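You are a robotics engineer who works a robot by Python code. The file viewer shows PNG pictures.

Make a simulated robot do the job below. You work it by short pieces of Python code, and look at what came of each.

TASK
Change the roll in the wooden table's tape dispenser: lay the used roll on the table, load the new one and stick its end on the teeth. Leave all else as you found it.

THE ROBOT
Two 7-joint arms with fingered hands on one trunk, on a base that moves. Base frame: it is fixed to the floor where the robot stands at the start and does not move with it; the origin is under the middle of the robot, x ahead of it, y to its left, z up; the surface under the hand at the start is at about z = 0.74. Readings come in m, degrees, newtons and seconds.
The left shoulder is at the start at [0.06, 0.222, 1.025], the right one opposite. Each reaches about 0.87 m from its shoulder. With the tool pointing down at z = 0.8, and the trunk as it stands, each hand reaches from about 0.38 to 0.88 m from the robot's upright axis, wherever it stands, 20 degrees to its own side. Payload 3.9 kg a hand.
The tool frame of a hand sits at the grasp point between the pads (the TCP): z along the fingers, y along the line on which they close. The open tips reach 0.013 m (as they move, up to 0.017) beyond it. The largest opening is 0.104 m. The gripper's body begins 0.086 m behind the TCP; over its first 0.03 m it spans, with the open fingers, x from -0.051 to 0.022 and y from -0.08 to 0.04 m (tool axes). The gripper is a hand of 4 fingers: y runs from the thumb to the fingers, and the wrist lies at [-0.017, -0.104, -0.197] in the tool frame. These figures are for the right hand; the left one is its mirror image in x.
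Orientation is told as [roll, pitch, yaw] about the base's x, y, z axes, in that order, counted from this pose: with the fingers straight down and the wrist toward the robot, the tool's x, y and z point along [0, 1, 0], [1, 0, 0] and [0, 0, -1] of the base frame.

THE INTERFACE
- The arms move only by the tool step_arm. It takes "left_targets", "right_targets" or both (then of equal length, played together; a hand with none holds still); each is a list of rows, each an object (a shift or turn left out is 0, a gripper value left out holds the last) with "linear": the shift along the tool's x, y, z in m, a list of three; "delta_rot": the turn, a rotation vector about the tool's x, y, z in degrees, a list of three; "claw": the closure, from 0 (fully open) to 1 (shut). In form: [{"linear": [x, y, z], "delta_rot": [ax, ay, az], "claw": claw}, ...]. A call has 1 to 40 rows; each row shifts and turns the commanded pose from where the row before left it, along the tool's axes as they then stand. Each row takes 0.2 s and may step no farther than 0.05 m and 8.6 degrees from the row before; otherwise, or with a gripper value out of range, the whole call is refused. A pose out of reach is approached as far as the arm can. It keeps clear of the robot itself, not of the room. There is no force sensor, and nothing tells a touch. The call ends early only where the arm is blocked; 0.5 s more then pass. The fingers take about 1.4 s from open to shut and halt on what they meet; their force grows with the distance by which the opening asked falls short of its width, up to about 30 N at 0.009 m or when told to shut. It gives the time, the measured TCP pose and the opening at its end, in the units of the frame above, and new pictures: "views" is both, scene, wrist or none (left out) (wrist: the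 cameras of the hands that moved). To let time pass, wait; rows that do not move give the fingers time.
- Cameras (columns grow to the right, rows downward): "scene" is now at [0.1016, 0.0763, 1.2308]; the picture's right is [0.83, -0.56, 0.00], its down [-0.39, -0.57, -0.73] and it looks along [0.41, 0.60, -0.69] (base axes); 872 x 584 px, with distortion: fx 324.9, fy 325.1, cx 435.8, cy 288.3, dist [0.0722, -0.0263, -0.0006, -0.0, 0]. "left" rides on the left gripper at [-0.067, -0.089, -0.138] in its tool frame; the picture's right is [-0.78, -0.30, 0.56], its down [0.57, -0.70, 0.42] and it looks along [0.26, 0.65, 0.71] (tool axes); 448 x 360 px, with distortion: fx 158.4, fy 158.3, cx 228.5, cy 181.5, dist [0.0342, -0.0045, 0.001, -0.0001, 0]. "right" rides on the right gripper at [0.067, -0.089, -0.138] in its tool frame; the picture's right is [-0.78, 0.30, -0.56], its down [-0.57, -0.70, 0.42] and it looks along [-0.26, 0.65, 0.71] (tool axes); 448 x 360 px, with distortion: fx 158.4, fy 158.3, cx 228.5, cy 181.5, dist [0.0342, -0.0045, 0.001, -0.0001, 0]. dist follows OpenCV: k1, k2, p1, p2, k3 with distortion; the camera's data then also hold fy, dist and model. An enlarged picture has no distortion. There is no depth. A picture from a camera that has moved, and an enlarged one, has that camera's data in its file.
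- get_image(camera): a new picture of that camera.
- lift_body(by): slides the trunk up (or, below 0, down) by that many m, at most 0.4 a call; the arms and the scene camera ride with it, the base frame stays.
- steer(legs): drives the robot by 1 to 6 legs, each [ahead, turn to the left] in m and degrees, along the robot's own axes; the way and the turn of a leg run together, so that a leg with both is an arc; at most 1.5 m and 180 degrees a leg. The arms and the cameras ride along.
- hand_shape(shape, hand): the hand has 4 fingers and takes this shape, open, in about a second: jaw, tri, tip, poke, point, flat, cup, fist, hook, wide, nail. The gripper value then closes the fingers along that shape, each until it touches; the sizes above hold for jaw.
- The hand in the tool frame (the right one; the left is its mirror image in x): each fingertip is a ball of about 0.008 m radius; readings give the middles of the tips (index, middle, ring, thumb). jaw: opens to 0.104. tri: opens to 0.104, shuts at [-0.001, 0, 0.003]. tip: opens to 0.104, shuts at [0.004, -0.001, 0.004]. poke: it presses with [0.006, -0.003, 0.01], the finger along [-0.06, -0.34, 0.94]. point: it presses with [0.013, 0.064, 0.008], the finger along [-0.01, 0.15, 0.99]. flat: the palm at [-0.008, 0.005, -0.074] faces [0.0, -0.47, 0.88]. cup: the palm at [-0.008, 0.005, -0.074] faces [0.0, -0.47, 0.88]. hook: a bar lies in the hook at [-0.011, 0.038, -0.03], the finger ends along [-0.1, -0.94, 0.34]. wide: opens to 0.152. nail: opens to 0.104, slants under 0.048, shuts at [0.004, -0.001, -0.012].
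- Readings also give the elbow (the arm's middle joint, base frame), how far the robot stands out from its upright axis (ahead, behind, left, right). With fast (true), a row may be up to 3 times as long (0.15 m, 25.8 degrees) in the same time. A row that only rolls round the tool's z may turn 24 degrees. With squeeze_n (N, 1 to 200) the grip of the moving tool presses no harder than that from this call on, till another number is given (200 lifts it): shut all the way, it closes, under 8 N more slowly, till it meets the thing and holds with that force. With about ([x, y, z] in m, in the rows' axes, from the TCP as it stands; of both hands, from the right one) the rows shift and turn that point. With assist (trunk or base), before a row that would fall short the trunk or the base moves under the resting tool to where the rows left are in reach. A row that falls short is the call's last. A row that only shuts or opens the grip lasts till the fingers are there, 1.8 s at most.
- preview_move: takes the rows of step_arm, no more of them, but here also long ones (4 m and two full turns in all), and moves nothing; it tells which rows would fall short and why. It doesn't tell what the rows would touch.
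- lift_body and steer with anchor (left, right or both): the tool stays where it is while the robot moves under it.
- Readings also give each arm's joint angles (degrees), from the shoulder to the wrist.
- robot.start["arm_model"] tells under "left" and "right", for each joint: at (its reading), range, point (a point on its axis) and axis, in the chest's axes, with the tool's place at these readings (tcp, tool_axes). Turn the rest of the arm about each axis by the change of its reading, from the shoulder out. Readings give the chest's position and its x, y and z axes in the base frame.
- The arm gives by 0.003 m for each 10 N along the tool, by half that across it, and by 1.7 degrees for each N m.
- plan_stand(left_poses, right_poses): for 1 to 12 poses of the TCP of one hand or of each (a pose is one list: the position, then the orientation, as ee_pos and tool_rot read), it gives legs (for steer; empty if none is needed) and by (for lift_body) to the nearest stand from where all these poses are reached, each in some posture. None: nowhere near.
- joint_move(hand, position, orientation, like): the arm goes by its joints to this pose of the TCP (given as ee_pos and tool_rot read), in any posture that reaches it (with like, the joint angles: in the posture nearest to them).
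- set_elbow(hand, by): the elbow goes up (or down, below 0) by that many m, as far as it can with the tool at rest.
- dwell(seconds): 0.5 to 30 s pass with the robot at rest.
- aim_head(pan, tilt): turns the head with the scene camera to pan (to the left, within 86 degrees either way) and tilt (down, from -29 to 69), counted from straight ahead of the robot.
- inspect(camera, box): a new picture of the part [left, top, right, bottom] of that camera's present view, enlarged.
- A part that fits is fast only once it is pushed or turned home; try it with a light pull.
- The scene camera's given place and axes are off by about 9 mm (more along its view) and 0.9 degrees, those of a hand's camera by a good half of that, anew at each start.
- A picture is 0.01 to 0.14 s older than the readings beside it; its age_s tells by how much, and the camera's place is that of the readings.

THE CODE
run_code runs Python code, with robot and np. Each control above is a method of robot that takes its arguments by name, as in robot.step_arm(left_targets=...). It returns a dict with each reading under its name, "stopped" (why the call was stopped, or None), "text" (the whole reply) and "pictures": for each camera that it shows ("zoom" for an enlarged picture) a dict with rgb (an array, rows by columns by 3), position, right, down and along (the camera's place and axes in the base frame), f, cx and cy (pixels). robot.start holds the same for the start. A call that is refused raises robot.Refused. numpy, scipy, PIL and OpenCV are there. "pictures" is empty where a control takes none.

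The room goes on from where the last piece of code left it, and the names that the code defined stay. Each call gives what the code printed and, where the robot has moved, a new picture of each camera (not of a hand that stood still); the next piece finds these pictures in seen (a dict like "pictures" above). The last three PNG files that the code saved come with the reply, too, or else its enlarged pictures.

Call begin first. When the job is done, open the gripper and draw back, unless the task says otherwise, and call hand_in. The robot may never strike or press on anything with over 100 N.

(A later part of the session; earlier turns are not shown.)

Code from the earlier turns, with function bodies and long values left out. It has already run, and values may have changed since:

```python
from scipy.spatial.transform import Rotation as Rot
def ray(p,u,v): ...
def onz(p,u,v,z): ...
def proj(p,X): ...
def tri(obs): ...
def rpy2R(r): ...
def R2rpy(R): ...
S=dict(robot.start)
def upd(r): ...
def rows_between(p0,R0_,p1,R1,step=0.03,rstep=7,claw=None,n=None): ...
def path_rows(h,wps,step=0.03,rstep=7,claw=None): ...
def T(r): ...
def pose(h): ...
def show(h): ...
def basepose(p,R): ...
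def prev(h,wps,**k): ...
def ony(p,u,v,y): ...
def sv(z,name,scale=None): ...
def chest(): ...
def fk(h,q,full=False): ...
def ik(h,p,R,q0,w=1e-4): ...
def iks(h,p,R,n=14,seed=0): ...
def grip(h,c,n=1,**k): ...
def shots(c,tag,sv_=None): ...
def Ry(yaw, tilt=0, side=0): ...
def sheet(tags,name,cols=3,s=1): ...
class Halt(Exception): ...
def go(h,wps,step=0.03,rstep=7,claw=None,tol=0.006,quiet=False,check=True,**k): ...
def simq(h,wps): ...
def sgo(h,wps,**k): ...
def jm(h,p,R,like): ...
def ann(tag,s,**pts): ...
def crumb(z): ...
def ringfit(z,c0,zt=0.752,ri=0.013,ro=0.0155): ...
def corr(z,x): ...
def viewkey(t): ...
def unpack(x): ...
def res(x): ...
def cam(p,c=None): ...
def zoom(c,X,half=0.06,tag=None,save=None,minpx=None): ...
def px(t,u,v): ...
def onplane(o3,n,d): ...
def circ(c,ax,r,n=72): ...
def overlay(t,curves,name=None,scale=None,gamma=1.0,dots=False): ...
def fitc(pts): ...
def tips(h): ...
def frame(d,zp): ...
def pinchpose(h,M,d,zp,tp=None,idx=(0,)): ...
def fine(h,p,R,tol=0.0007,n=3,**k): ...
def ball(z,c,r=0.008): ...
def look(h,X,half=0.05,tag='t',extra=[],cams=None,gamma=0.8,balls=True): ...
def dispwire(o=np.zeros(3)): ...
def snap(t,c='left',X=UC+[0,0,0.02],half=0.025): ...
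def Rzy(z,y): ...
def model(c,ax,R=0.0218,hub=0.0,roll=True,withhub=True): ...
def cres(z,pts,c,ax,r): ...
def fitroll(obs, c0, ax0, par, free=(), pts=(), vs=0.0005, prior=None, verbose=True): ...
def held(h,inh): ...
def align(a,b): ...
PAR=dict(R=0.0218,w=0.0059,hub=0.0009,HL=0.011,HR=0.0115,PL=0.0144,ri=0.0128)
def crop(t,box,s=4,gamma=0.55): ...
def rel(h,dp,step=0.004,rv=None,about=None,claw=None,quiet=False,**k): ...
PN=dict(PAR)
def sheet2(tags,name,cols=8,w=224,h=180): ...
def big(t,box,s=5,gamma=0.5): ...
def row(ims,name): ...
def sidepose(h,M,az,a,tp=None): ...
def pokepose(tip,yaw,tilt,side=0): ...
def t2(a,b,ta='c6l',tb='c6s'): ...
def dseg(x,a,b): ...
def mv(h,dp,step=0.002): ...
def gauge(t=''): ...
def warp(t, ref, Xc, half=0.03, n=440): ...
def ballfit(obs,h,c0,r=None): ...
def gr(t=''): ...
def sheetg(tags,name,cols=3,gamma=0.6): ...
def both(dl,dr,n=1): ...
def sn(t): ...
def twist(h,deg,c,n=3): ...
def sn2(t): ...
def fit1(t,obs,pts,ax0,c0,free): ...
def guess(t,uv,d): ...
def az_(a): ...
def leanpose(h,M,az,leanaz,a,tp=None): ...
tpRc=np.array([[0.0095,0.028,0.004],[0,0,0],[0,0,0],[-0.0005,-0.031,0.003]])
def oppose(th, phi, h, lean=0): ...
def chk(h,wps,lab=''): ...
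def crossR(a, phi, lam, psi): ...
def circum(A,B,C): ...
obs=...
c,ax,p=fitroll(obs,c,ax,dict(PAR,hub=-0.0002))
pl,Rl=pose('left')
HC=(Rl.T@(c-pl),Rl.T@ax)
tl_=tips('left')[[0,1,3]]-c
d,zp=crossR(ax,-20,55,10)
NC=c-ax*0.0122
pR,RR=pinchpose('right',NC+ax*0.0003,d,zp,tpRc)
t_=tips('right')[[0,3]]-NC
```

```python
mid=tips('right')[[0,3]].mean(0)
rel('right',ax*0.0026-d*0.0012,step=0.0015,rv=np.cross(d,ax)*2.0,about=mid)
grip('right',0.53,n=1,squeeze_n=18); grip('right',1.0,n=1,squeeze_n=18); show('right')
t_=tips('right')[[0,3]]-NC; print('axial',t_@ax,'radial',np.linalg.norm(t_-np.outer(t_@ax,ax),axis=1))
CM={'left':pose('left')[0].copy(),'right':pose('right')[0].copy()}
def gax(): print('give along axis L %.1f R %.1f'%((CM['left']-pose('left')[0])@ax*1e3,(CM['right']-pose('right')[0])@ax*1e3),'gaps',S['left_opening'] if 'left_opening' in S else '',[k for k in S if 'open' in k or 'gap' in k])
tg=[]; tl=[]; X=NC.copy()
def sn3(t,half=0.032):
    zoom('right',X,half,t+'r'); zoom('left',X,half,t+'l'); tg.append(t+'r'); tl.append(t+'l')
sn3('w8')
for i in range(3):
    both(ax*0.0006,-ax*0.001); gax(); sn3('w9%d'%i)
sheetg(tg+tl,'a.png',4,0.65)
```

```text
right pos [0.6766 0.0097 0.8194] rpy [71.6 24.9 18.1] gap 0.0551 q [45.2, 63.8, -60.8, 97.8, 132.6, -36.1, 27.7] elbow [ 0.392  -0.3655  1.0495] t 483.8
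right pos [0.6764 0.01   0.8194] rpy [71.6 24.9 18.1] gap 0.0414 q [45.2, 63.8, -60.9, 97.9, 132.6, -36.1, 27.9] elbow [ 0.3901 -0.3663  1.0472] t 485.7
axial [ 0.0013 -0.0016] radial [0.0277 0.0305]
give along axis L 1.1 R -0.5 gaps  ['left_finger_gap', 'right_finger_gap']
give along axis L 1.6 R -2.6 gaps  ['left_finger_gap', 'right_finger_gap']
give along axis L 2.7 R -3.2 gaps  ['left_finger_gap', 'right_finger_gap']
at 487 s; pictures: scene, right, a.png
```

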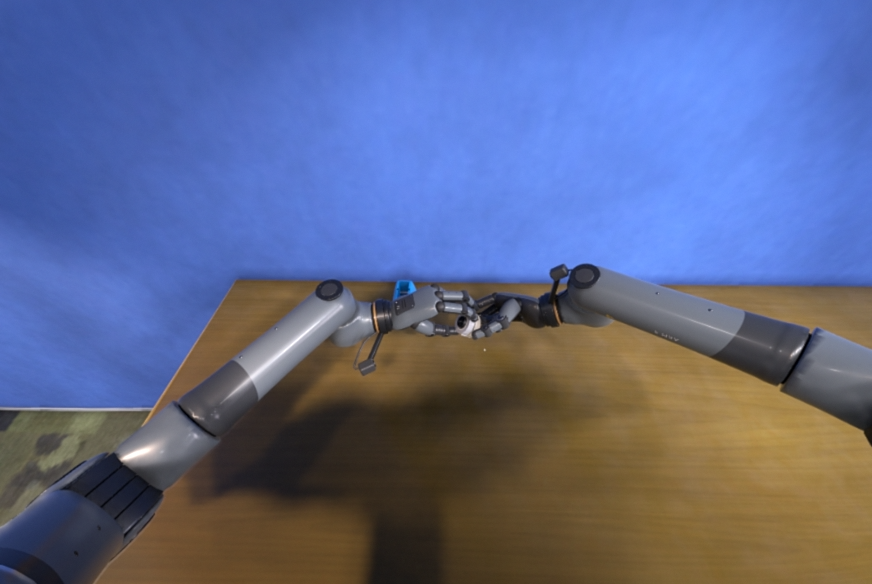

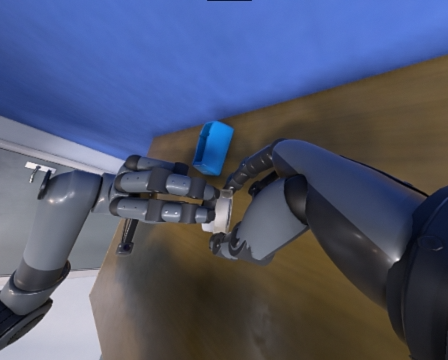

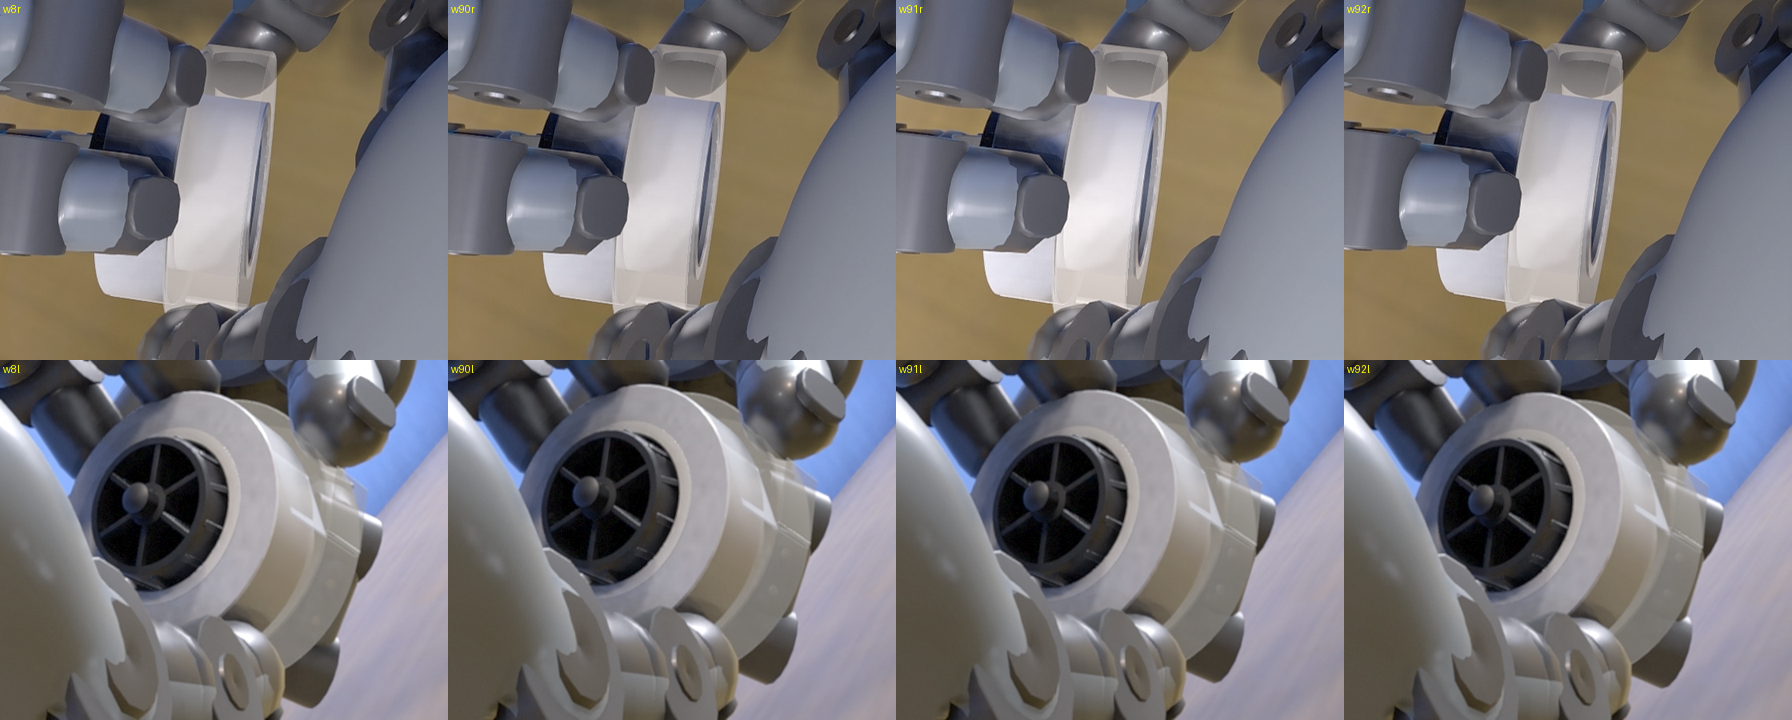

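```python
def turn(h,axis,deg,c,n=3):
    p,R=pose(h); axis=np.array(axis,float)/np.linalg.norm(axis); ab=R.T@(np.array(c)-p)
    r=upd(robot.step_arm(**{h+'_targets':[{'delta_rot':[float(x) for x in R.T@axis*deg/n]}]*n},about=[float(x) for x in ab]))
    Q=Rot.from_rotvec(axis*np.radians(deg)).as_matrix(); CM[h]=CM[h]+(np.array(c)+Q@(p-c)-p)
    if r.get('stopped'): print(r['stopped']); raise Halt('stopped')
def gax(): print('give along axis L %.1f R %.1f'%((CM['left']-pose('left')[0])@ax*1e3,(CM['right']-pose('right')[0])@ax*1e3),'gaps',S['left_finger_gap'],S['right_finger_gap'],'rpy',R2rpy(pose('left')[1]).round(1),R2rpy(pose('right')[1]).round(1))
grip('right',1.0,n=1,squeeze_n=28); grip('left',1.0,n=1,squeeze_n=28); gax()
tg=[]; tl=[]
turn('right',ax,6,NC); gax(); sn3('x0')
turn('right',ax,6,NC); gax(); sn3('x1')
turn('right',ax,-12,NC,5); gax(); sn3('x2')
sheetg(tg+tl,'a.png',3,0.65)
```

```text
give along axis L 2.8 R -3.5 gaps 0.0338 0.0372 rpy [ -0.4 -56.1 -79.4] [71.8 24.9 18.2]
give along axis L 2.4 R -3.8 gaps 0.033 0.0364 rpy [ -0.8 -56.  -78.9] [73.  29.2 22.1]
give along axis L 1.8 R -3.4 gaps 0.0333 0.036 rpy [ -1.2 -56.  -78.2] [74.2 33.7 25.9]
give along axis L 1.8 R -3.6 gaps 0.0328 0.0365 rpy [ -0.7 -56.1 -79.3] [71.8 24.9 18.1]
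at 492 s; pictures: scene, right, left, a.png
```

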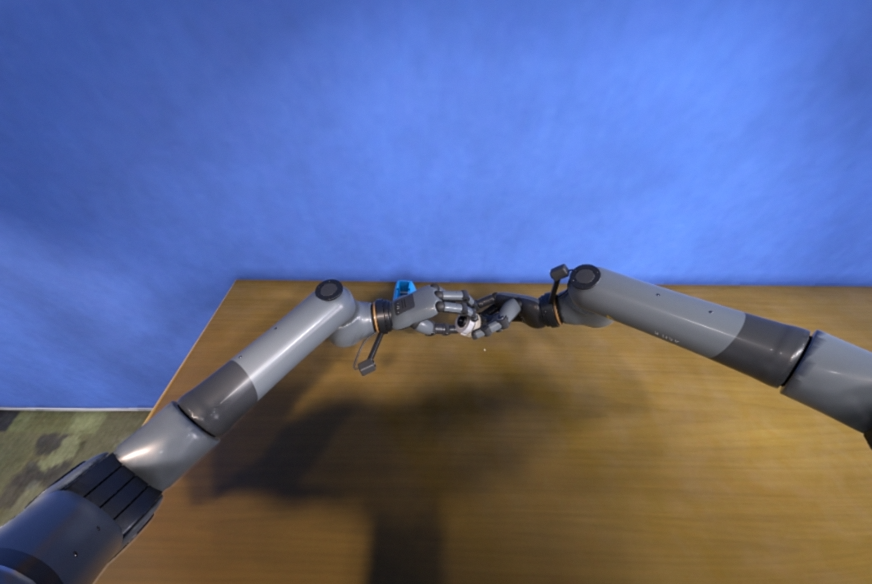

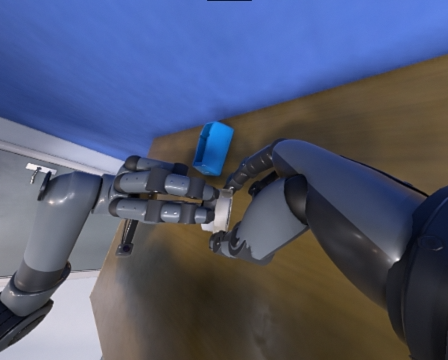

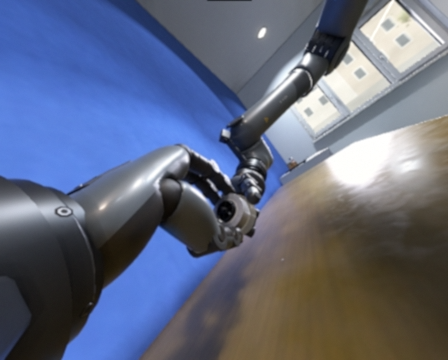

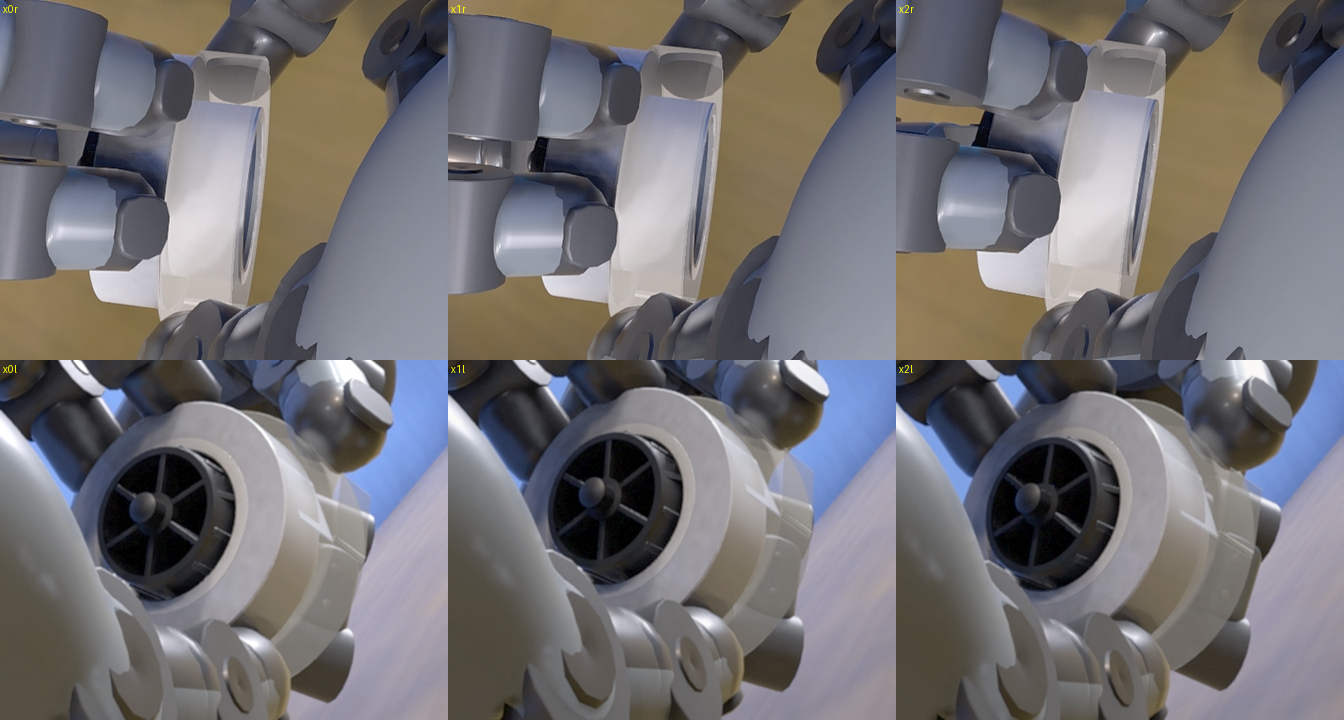

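```python
tg=[]; tl=[]
s_=np.cross(d,ax)
both(ax*0.001,-ax*0.001); gax(); sn3('y3')
turn('right',s_,4,NC); gax(); sn3('y4')
turn('right',s_,-8,NC,4); gax(); sn3('y5')
turn('right',s_,4,NC); both(ax*0.001,-ax*0.001); gax(); sn3('y6')
sheetg(tg+tl,'a.png',4,0.65)
```

```text
give along axis L 2.7 R -3.4 gaps 0.0328 0.0367 rpy [ -0.7 -56.2 -79.3] [72.  25.  18.2]
give along axis L 2.6 R -4.2 gaps 0.0325 0.0364 rpy [ -0.5 -56.2 -79.5] [72.6 22.6 21.2]
give along axis L 2.5 R -3.8 gaps 0.0322 0.0363 rpy [ -0.4 -56.1 -79.5] [70.7 27.3 15.1]
give along axis L 3.4 R -4.0 gaps 0.0322 0.0363 rpy [ -0.4 -56.1 -79.5] [71.9 25.1 18.3]
at 496 s; pictures: scene, a.png
```

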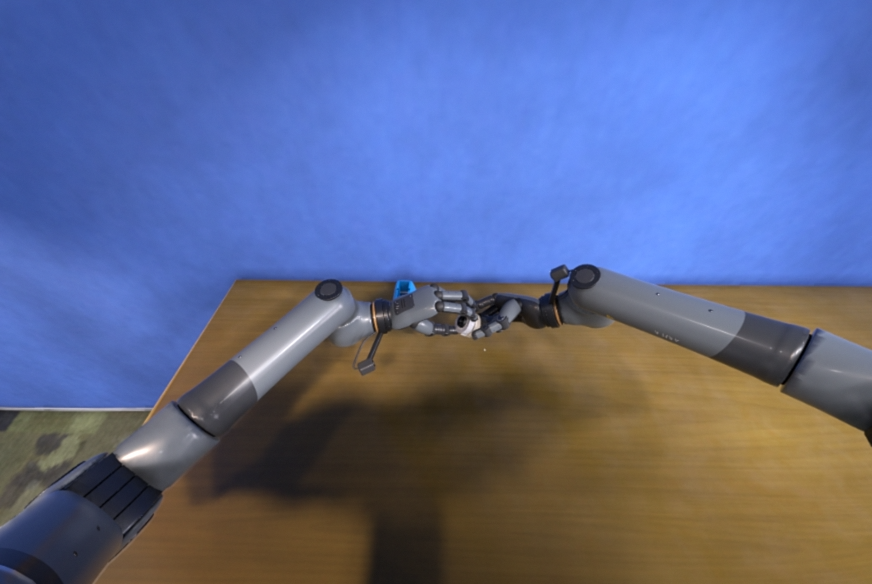

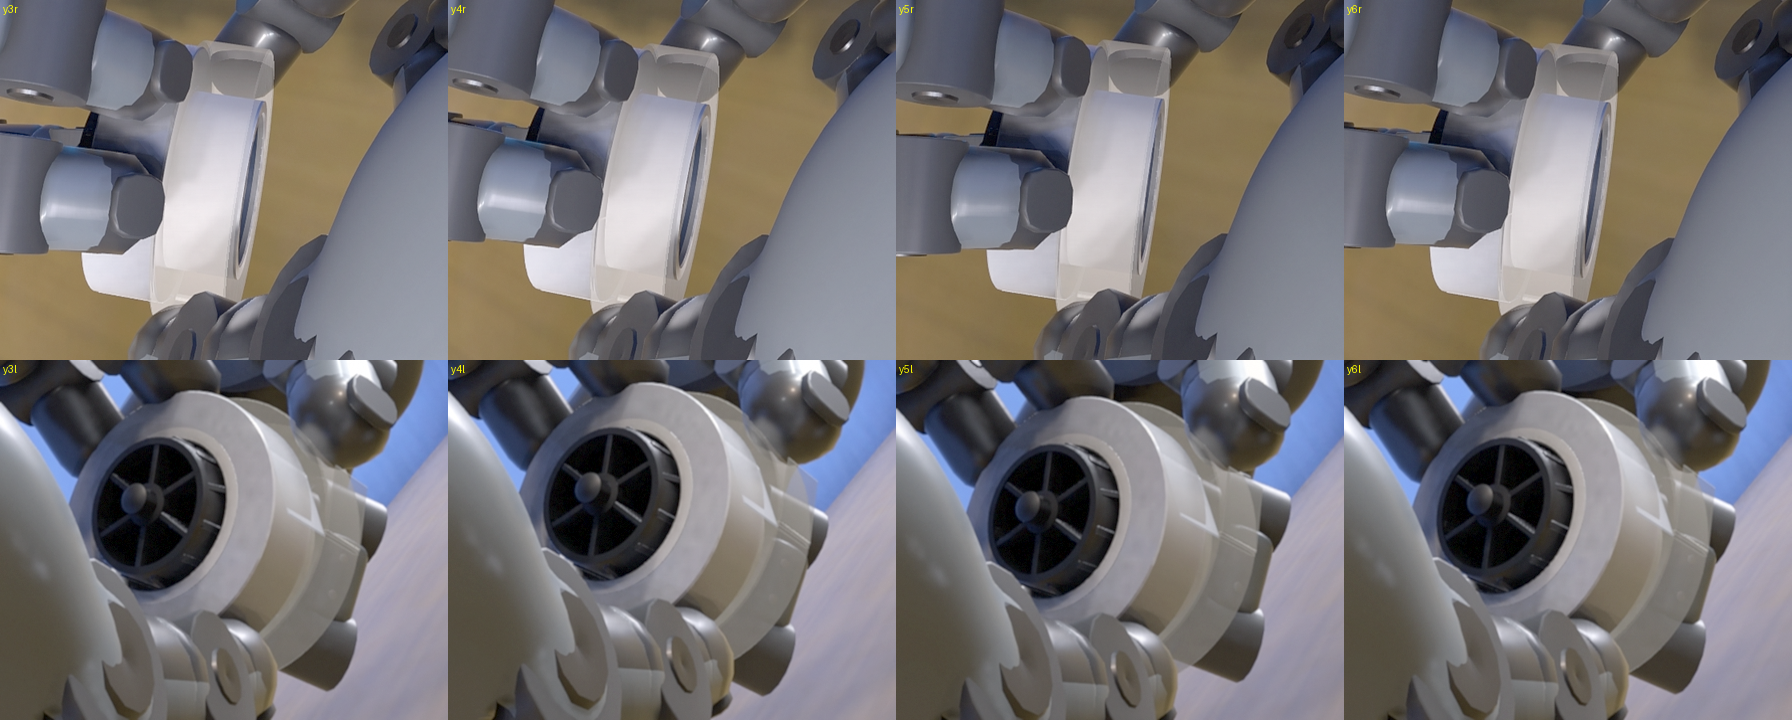

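```python
tg=[]; tl=[]
for i in range(4):
    both(ax*0.0012,-ax*0.0008); gax(); sn3('z%d'%i)
    gl=(CM['left']-pose('left')[0])@ax
    if gl<0.002 or S['left_finger_gap']<0.029 or S['right_finger_gap']<0.032: break
sheetg(tg+tl,'a.png',len(tg),0.65)
```

```text
give along axis L 3.5 R -4.2 gaps 0.032 0.0363 rpy [ -0.4 -56.  -79.4] [71.8 25.  18.3]
give along axis L 3.7 R -6.9 gaps 0.032 0.0363 rpy [ -0.4 -56.2 -79.4] [71.9 24.8 18.3]
give along axis L 4.4 R -7.7 gaps 0.032 0.0363 rpy [ -0.5 -56.  -79.2] [72.  24.9 18.4]
give along axis L 5.6 R -8.3 gaps 0.032 0.0363 rpy [ -0.5 -56.  -79.2] [72.  24.9 18.4]
at 498 s; pictures: scene, a.png
```

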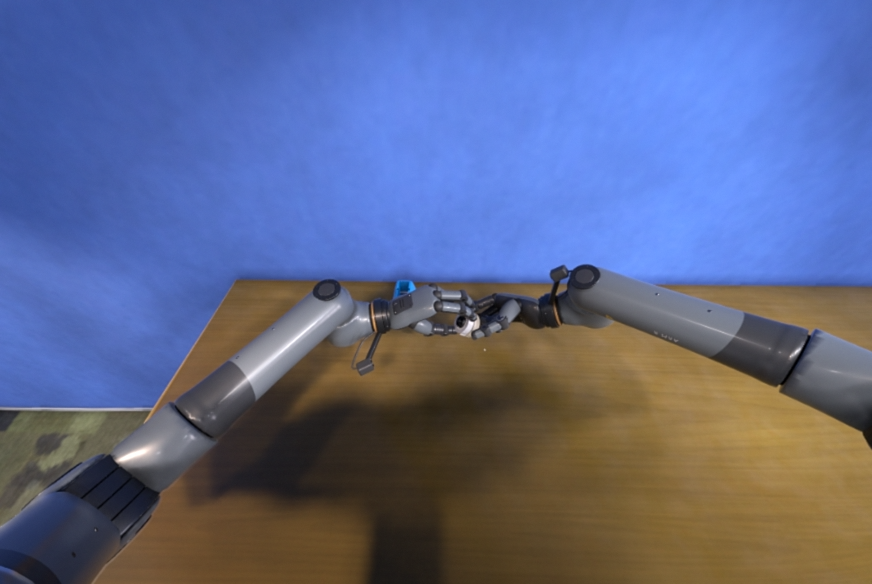

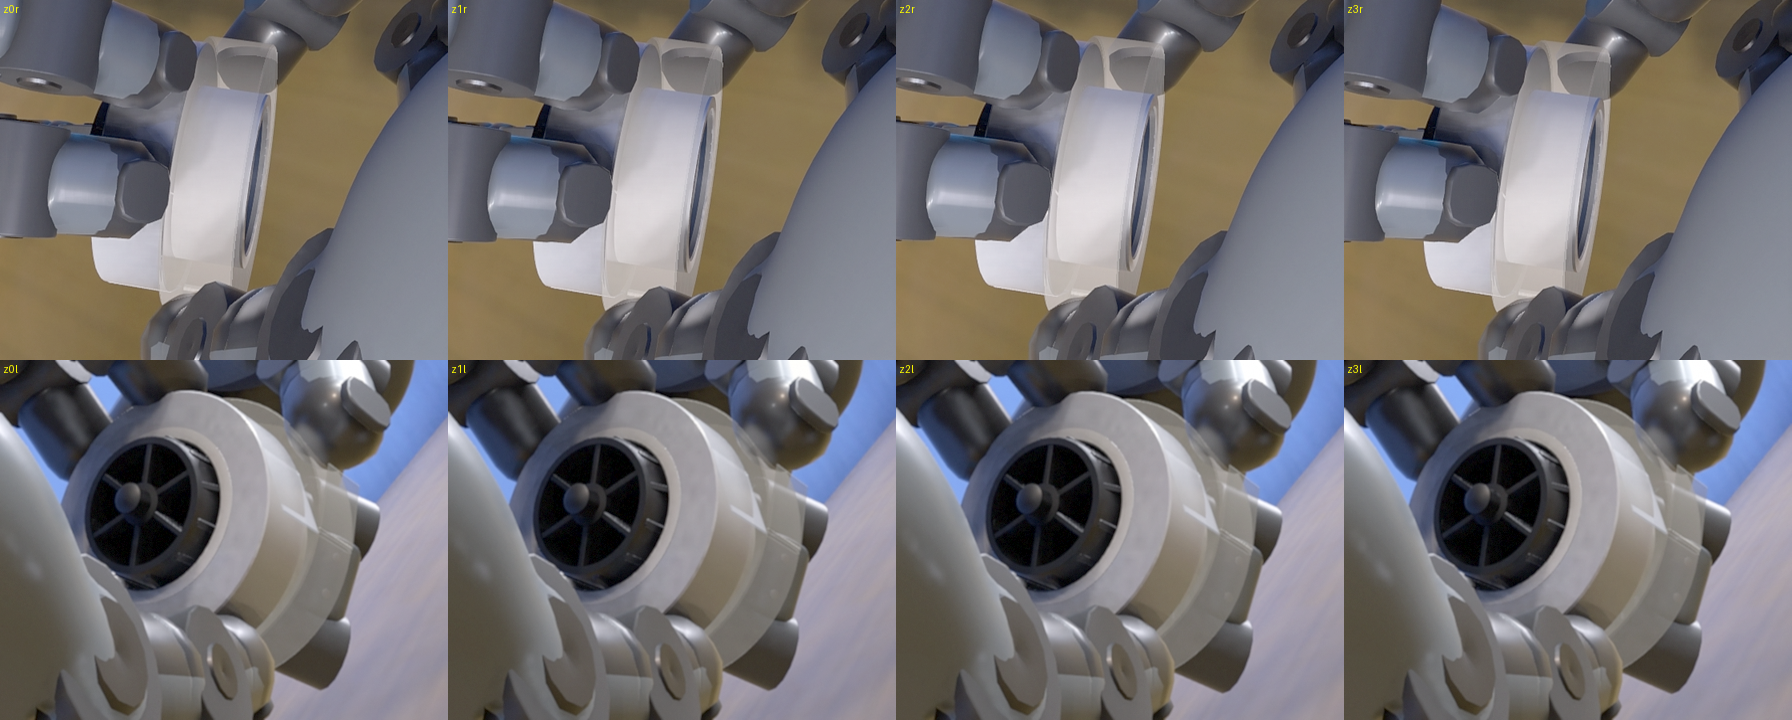

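```python
def gv():
    gl=(CM['left']-pose('left')[0])*1e3; g_r=(CM['right']-pose('right')[0])*1e3
    print('L ax %.1f d %.1f s %.1f | R ax %.1f d %.1f s %.1f'%(gl@ax,gl@d,gl@s_,g_r@ax,g_r@d,g_r@s_),'gaps',S['left_finger_gap'],S['right_finger_gap'],'sep %.1f'%((pose('left')[0]-pose('right')[0])@ax*1e3))
gv(); both(-ax*0.002,ax*0.002,2); gv()
tg=[]; tl=[]; sn3('A0')
prev=np.zeros(3)
for k,(rad,a0) in enumerate(((0.0012,0),(0.0025,0))):
    rows=[]; p,R=pose('right')
    for i in range(13):
        an=np.radians(30*i); cur=rad*(np.cos(an)*d+np.sin(an)*s_); rows.append({'linear':[float(x) for x in R.T@(cur-prev)]}); prev=cur
    if k==1: rows.append({'linear':[float(x) for x in R.T@(-prev)]}); prev=np.zeros(3)
    r=upd(robot.step_arm(right_targets=rows)); gv(); sn3('A%d'%(k+1))
    if (CM['left']-pose('left')[0])@ax<0.0015: break
sheetg(tg+tl,'a.png',len(tg),0.65)
```

```text
L ax 5.6 d -0.8 s -0.1 | R ax -8.3 d 0.9 s 0.7 gaps 0.032 0.0363 sep 24.1
L ax 3.9 d -1.0 s -0.4 | R ax -6.2 d 0.6 s 0.5 gaps 0.0317 0.0363 sep 23.9
L ax -1.0 d -0.7 s 0.7 | R ax -0.4 d -0.2 s -2.1 gaps 0.0334 0.0355 sep 34.6
at 502 s; pictures: scene, right, a.png
```

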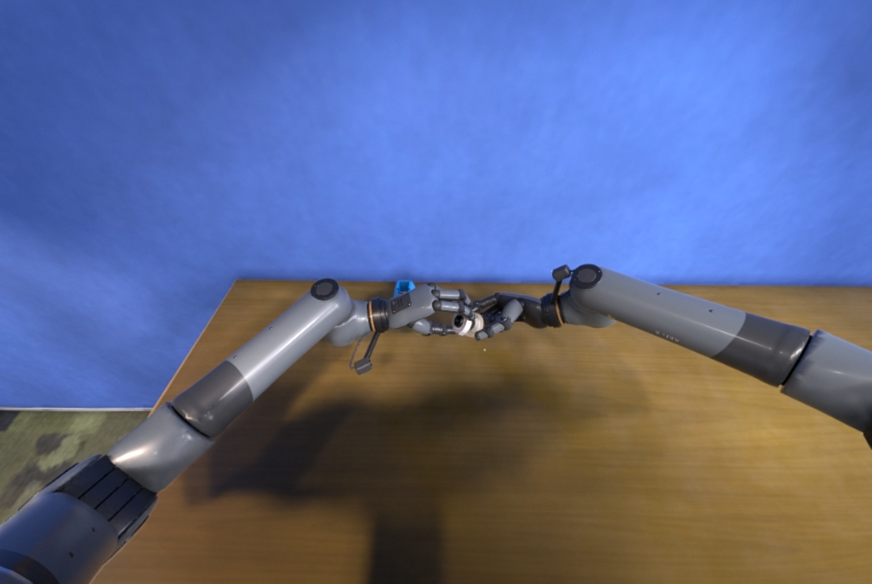

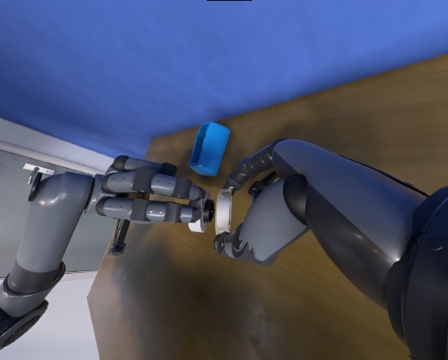

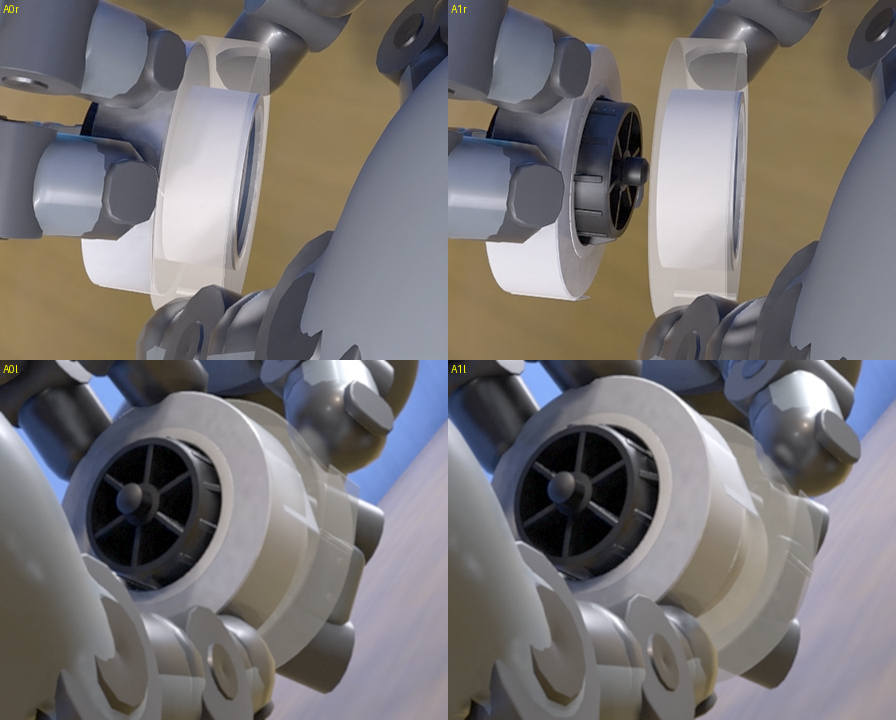

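```python
grip('right',1.0,n=1,squeeze_n=12); grip('left',1.0,n=1,squeeze_n=16); gv()
mv('right',-ax*0.03,0.006)
tr=tips('right'); Xr=(tr[0]+tr[3])/2
for c_,nm in (('right','a.png'),('left','b.png'),('scene','c.png')):
    z=zoom(c_,Xr+ax*0.012,0.045,'A2'+c_[0]); overlay(z,[(ball(z,tr[i]),(255,255,0)) for i in (0,3)],nm,gamma=0.7)
```

```text
L ax -0.8 d -0.8 s 0.6 | R ax -0.7 d -0.2 s -2.1 gaps 0.0342 0.0399 sep 34.1
at 504 s; pictures: scene, right, a.png, b.png, c.png
```

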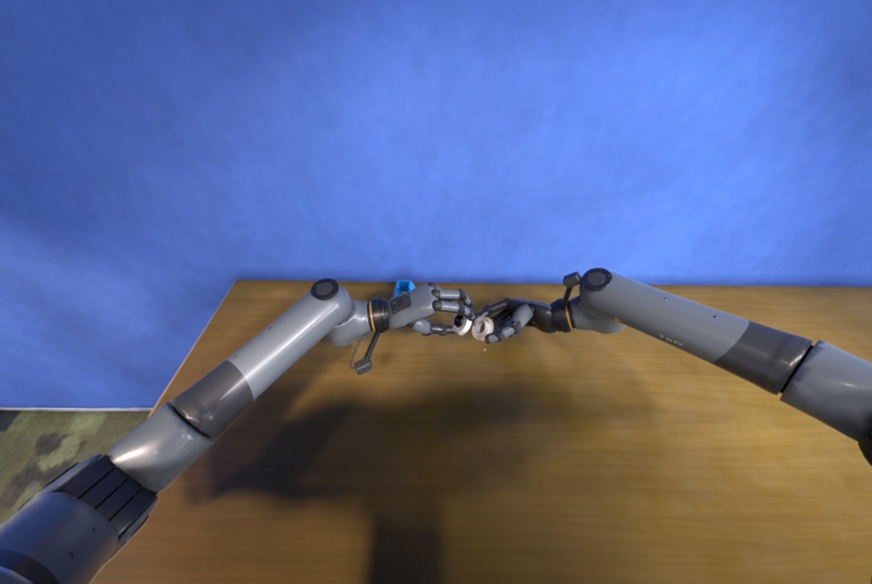

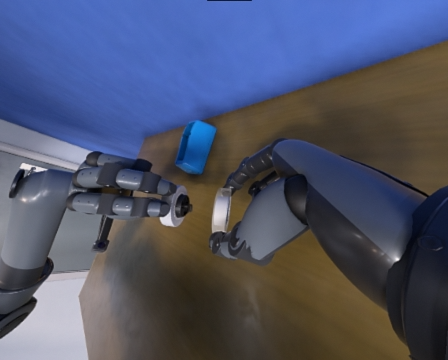

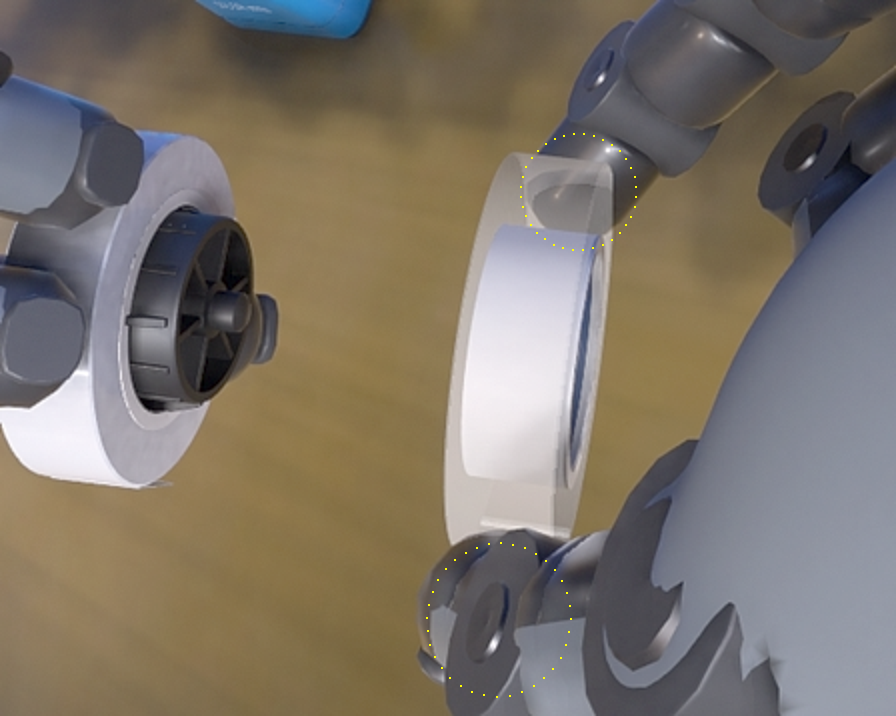

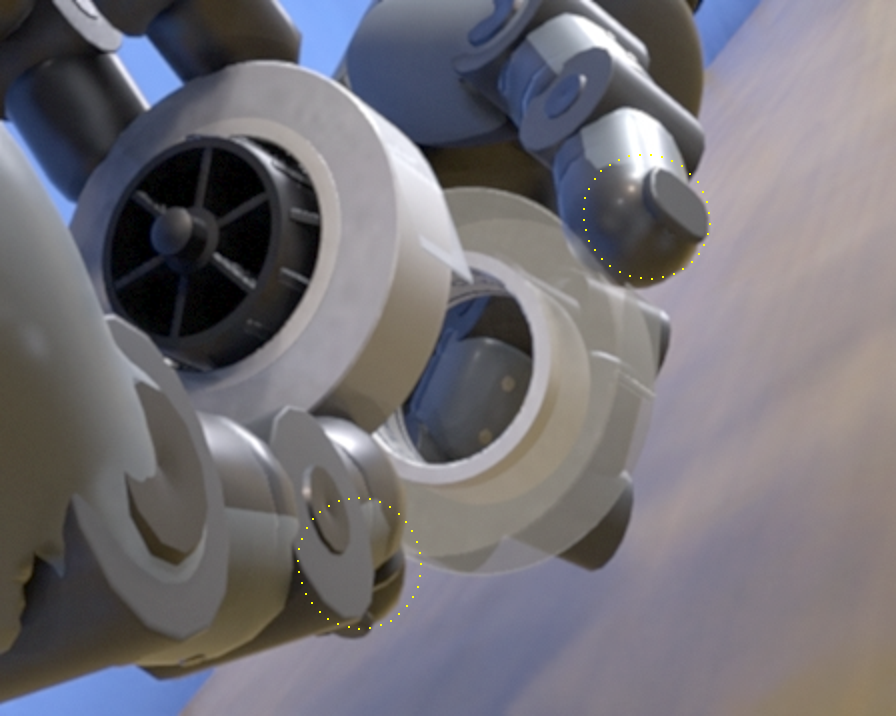

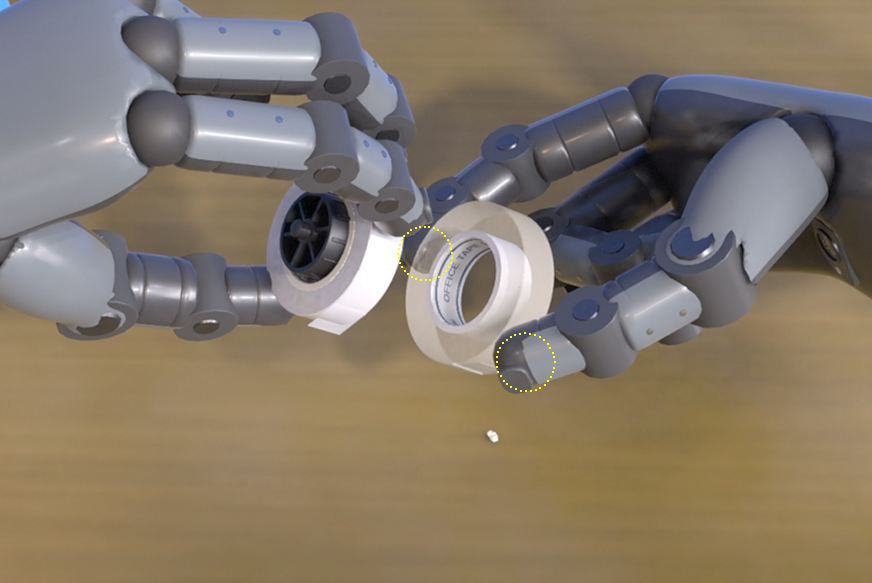

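```python
pr,Rr=pose('right'); tr=tips('right')
nc=(tr[0]+tr[3])/2+ax*0.001
obs=[('A2r','-w','R',[(610,165),(613,215),(607,320),(590,450),(576,520)]),('A2r','w','R',[(515,153),(490,200),(460,320),(445,450),(448,535)]),
('A2r','-w-0.0003','ri',[(598,240),(601,280),(592,380),(575,470),(568,450),(575,340)]),
('A2l','w','R',[(470,187),(520,198),(565,240),(605,330),(618,400),(600,470),(540,530),(450,555)]),
('A2l','w+0.0003','ri',[(480,275),(520,305),(533,360),(515,420),(470,457),(430,462)]),
('A2s','w','R',[(406,295),(415,250),(450,212),(480,202),(412,335),(440,362)]),('A2s','-w','R',[(553,285),(545,235),(520,210),(475,373)])]
cN,aN,_=fitroll(obs,nc,ax,PN)
HN=(Rr.T@(cN-pr),Rr.T@aN); print(HN)
t_=tr[[0,3]]-cN; print('axial',t_@aN,'radial',np.linalg.norm(t_-np.outer(t_@aN,aN),axis=1), 'lean',np.degrees(np.arccos(HN[1][2])))
overlay('A2r',model(cN,aN,0.0243,withhub=False),'a.png',gamma=0.7)
def place(h,Hc,c,a,ydir):
    # pose that puts the held centre at c with its axis along a and the tool's y as near as may be to ydir
    A=frame(Hc[1],[0,1.,0]); B=frame(a,ydir); R=B@A.T; return np.array(c)-R@Hc[0],R
tilt=Rot.from_rotvec(az_(118)*np.radians(0)).as_matrix()
for sgn in (1,-1):
    aT=np.array([0,0,-1.])*np.cos(np.radians(8))+sgn*az_(208)*np.sin(np.radians(8))
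    p,R=place('right',HN,[0.585,0.0,0.752],aT,az_(112)); print(sgn,np.degrees(np.arccos(-R[2,2])),R2rpy(R),'cam z',(p+R@[0.067,-0.089,-0.138])[2])
```

```text
c [ 0.6823 -0.0149  0.8061] ax [-0.1478  0.8006  0.5807] {} rms 2.67 sd [0.41 0.4  0.39 0.21 0.24] {'A2l': array([ 0.4, -0.1, -0.1]), 'A2r': array([-0.8,  0.2, -0. ]), 'A2s': array([ 0.2, -0.1,  0.1])}
(array([ 0.0082, -0.0007,  0.0007]), array([ 0.7954, -0.1492,  0.5874]))
axial [-0.0003 -0.0005] radial [0.0277 0.0318] lean 54.027301746846604
1 46.02746370960707 [-45.5263  -7.6705 110.9214] cam z 0.7949672741004278
-1 62.02716976780555 [-61.6192  -9.3212 113.3146] cam z 0.7517381735151988
at 504 s; pictures: a.png
```

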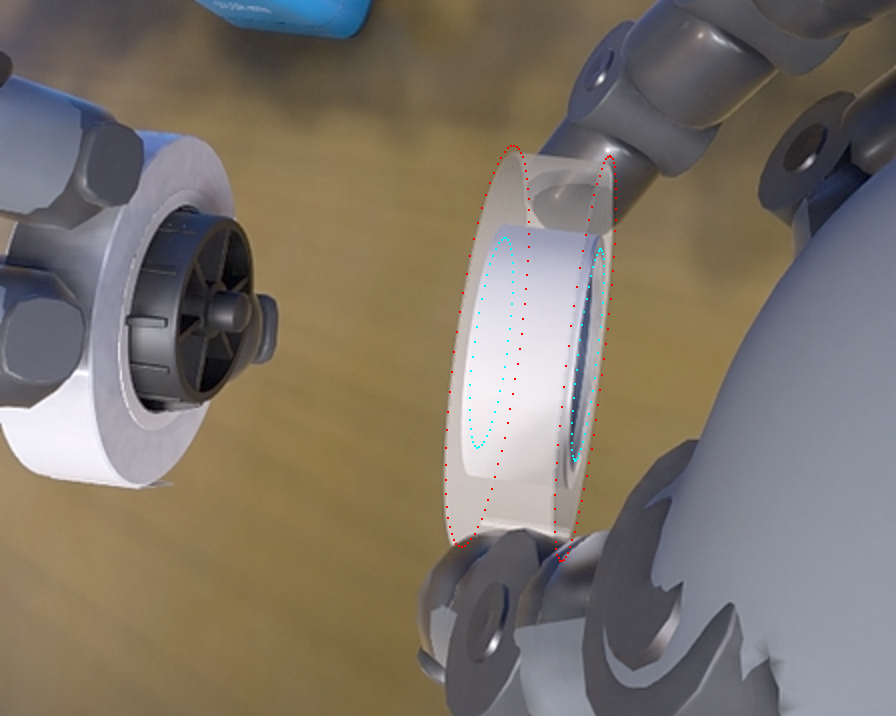

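```python
aT=np.array([0,0,-1.])*np.cos(np.radians(6))+az_(208)*np.sin(np.radians(6))
pT,RT=place('right',HN,[0.60,0.0,0.750],aT,az_(116))
wps=[(np.array([0.67,-0.08,0.83]),Rr),(np.array([0.64,-0.09,0.84]),Ry(70,10)),(pT+[0,-0.06,0.07],RT),(pT+[0,0,0.025],RT)]
chk('right',wps)
sgo('right',wps,step=0.02,rstep=6)
go('right',[(pT+[0,0,0.004],RT)],step=0.005); print(tips('right')[[0,3]])
cN,aN=held('right',HN)
z=zoom('right',cN,0.04,'A3r'); overlay(z,model(cN,aN,0.0243,withhub=False),'a.png',gamma=0.7)
```

```text
right [  16.   69.  -44.  128.   99.  -25. -101.] err 0.0 elb [ 0.29 -0.4   1.01] maxflex 129.0 min|q6| 25.0
right pos [ 0.6037 -0.0007  0.7818] rpy [-47.4  -8.3 115.3] gap 0.0415 q [20.1, 71.4, -48.0, 127.5, 102.5, -23.0, -103.3] elbow [ 0.3018 -0.404   1.0309] t 512.0
right pos [0.6069 0.0033 0.7591] rpy [-47.6  -8.  115. ] gap 0.0407 q [19.5, 68.3, -49.8, 124.6, 100.7, -22.4, -105.0] elbow [ 0.3046 -0.3989  1.0146] t 513.7
[[ 0.5923  0.0276  0.754 ]
 [ 0.6206 -0.0236  0.7524]]
at 514 s; pictures: scene, right, a.png
```

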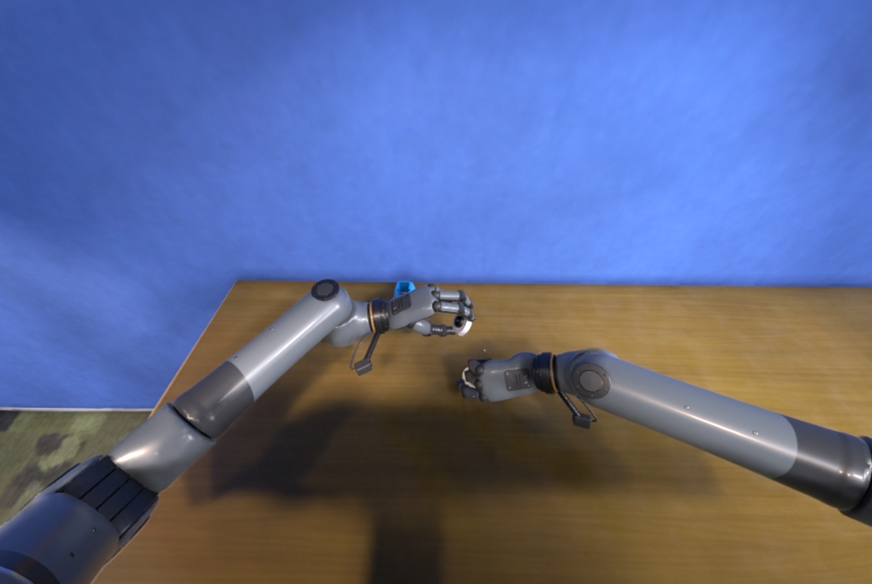

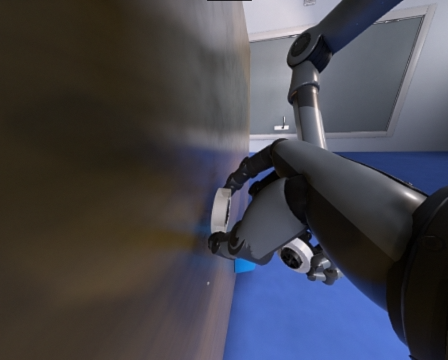

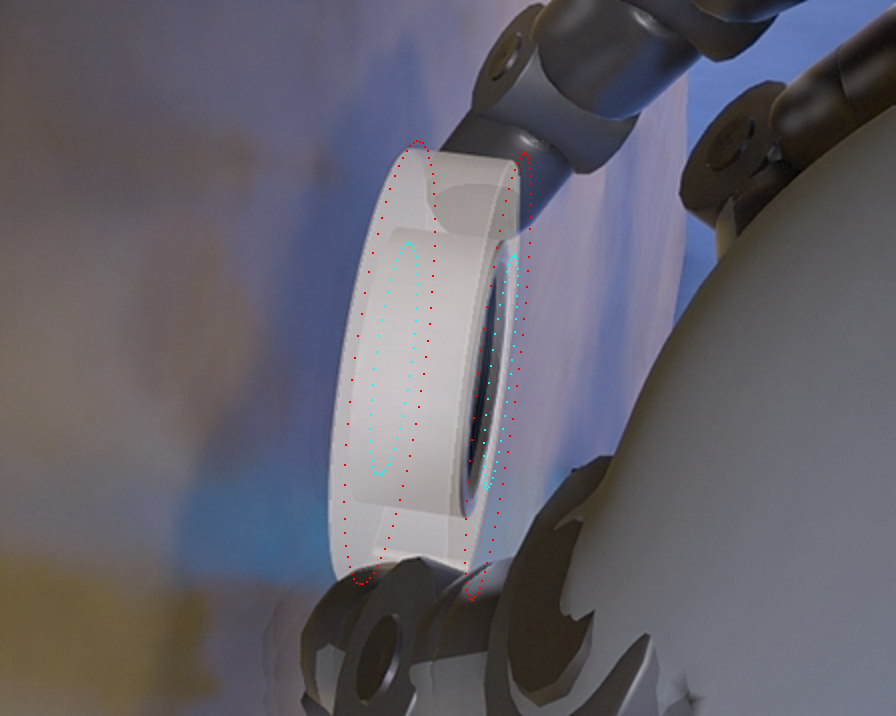

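```python
rel('right',[0,0,-0.0035],step=0.0012); print(tips('right')[[0,3]])
grip('right',0.55,n=1); grip('right',0.42,n=1)
rel('right',[0,0,0.03],step=0.008,quiet=True)
a=held('left',HC)[1]
sgo('right',[(np.array([0.62,-0.07,0.83]),Ry(80,10))],step=0.02,rstep=6)
for c_,nm in (('right','a.png'),('scene','b.png')):
    z=zoom(c_,[0.60,0.0,0.748],0.04,'A4'+c_[0]); overlay(z,[],nm,gamma=0.8)
```

```text
right pos [0.6065 0.0033 0.7572] rpy [-47.5  -8.2 115.1] gap 0.0412 q [19.3, 68.1, -49.8, 124.4, 100.9, -22.4, -105.4] elbow [ 0.3019 -0.3966  1.0159] t 514.5
[[ 0.5919  0.0276  0.7522]
 [ 0.6215 -0.023   0.7512]]
right pos [ 0.6208 -0.0683  0.831 ] rpy [ -0.  -10.   79.9] gap 0.0616 q [38.1, 79.3, -49.4, 120.9, 111.3, -43.5, -46.6] elbow [ 0.3343 -0.4079  1.0932] t 520.1
at 520 s; pictures: scene, right, a.png, b.png
```

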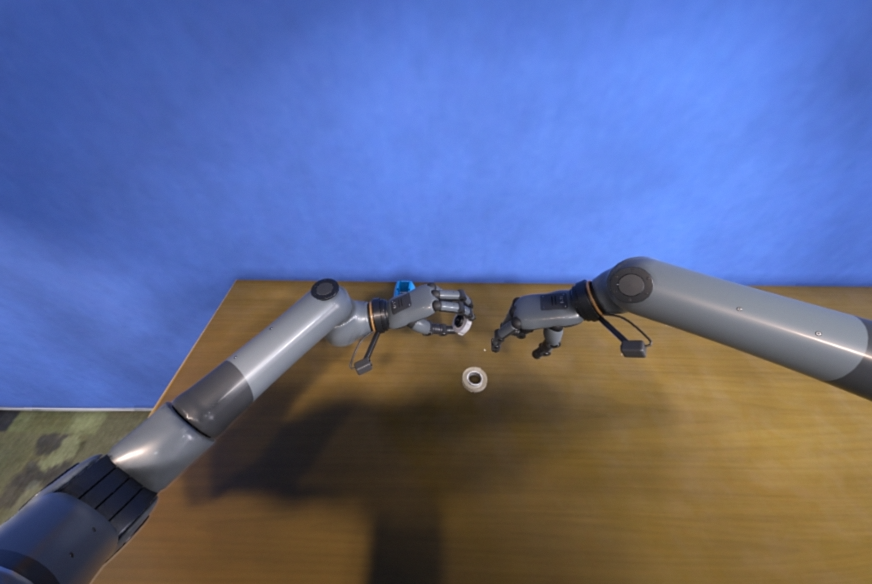

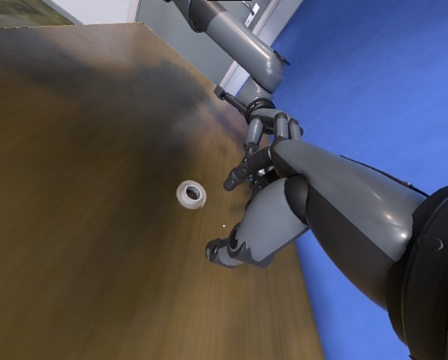

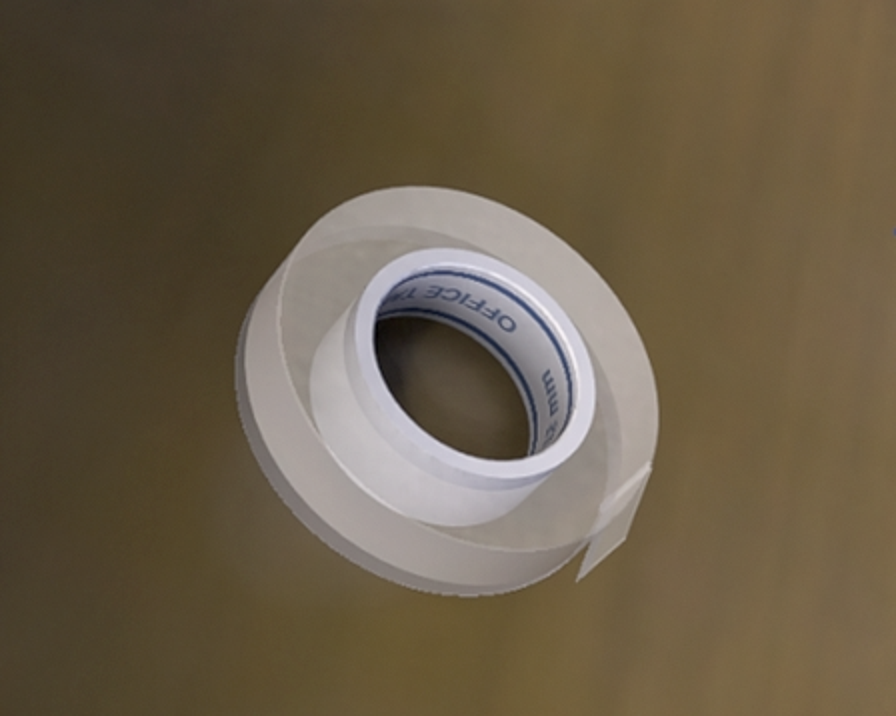

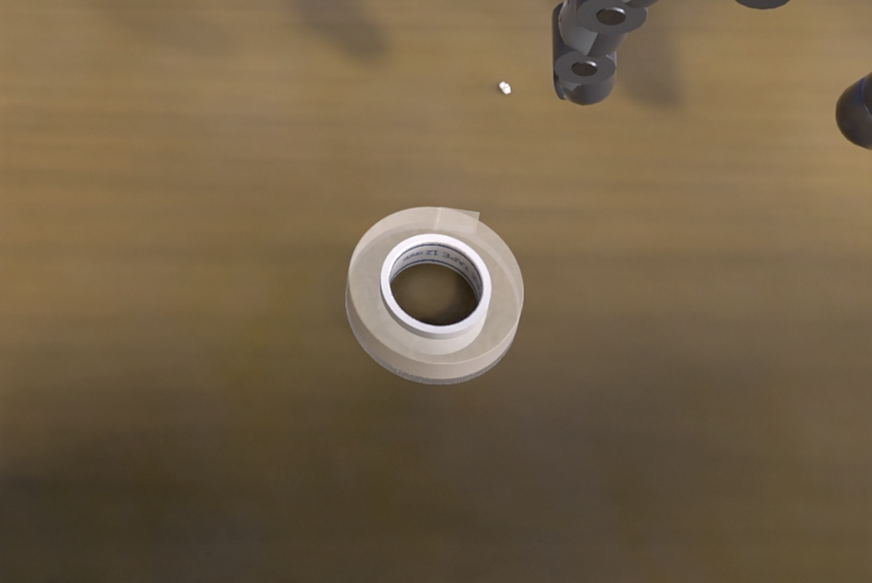

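```python
c,ax=held('left',HC); d,zp=crossR(ax,-20,50,10)
grip('right',0.70,n=1); tpR=np.array(S['right_fingertips']); print(tpR[[0,3]],S['right_finger_gap'])
pR,RR=pinchpose('right',c-ax*0.0135,d,zp)
wps=[(np.array([0.65,-0.10,0.85]),Ry(50,15)),(pR-RR[:,2]*0.06+[0,-0.02,0],RR)]
chk('right',wps+[(pR,RR)]); sgo('right',wps,step=0.02,rstep=6)
for c_,nm in (('left','a.png'),('right','b.png'),('scene','c.png')):
    z=zoom(c_,c,0.032,'A5'+c_[0]); overlay(z,[],nm,gamma=0.7)
```

```text
[[ 0.0087  0.0223  0.0038]
 [ 0.0001 -0.0237  0.0032]] 0.0318
 right [ 33.  59. -47.  99. 122. -40.  37.] err 0.0 elb [ 0.37 -0.36  1.  ] maxflex 130.0 min|q6| 23.0
right pos [ 0.6978 -0.0603  0.8354] rpy [76.8 27.3 17.5] gap 0.0318 q [37.6, 63.9, -48.3, 88.3, 136.9, -49.1, 24.5] elbow [ 0.3691 -0.3731  1.036 ] t 526.5
at 526 s; pictures: scene, right, a.png, b.png, c.png
```

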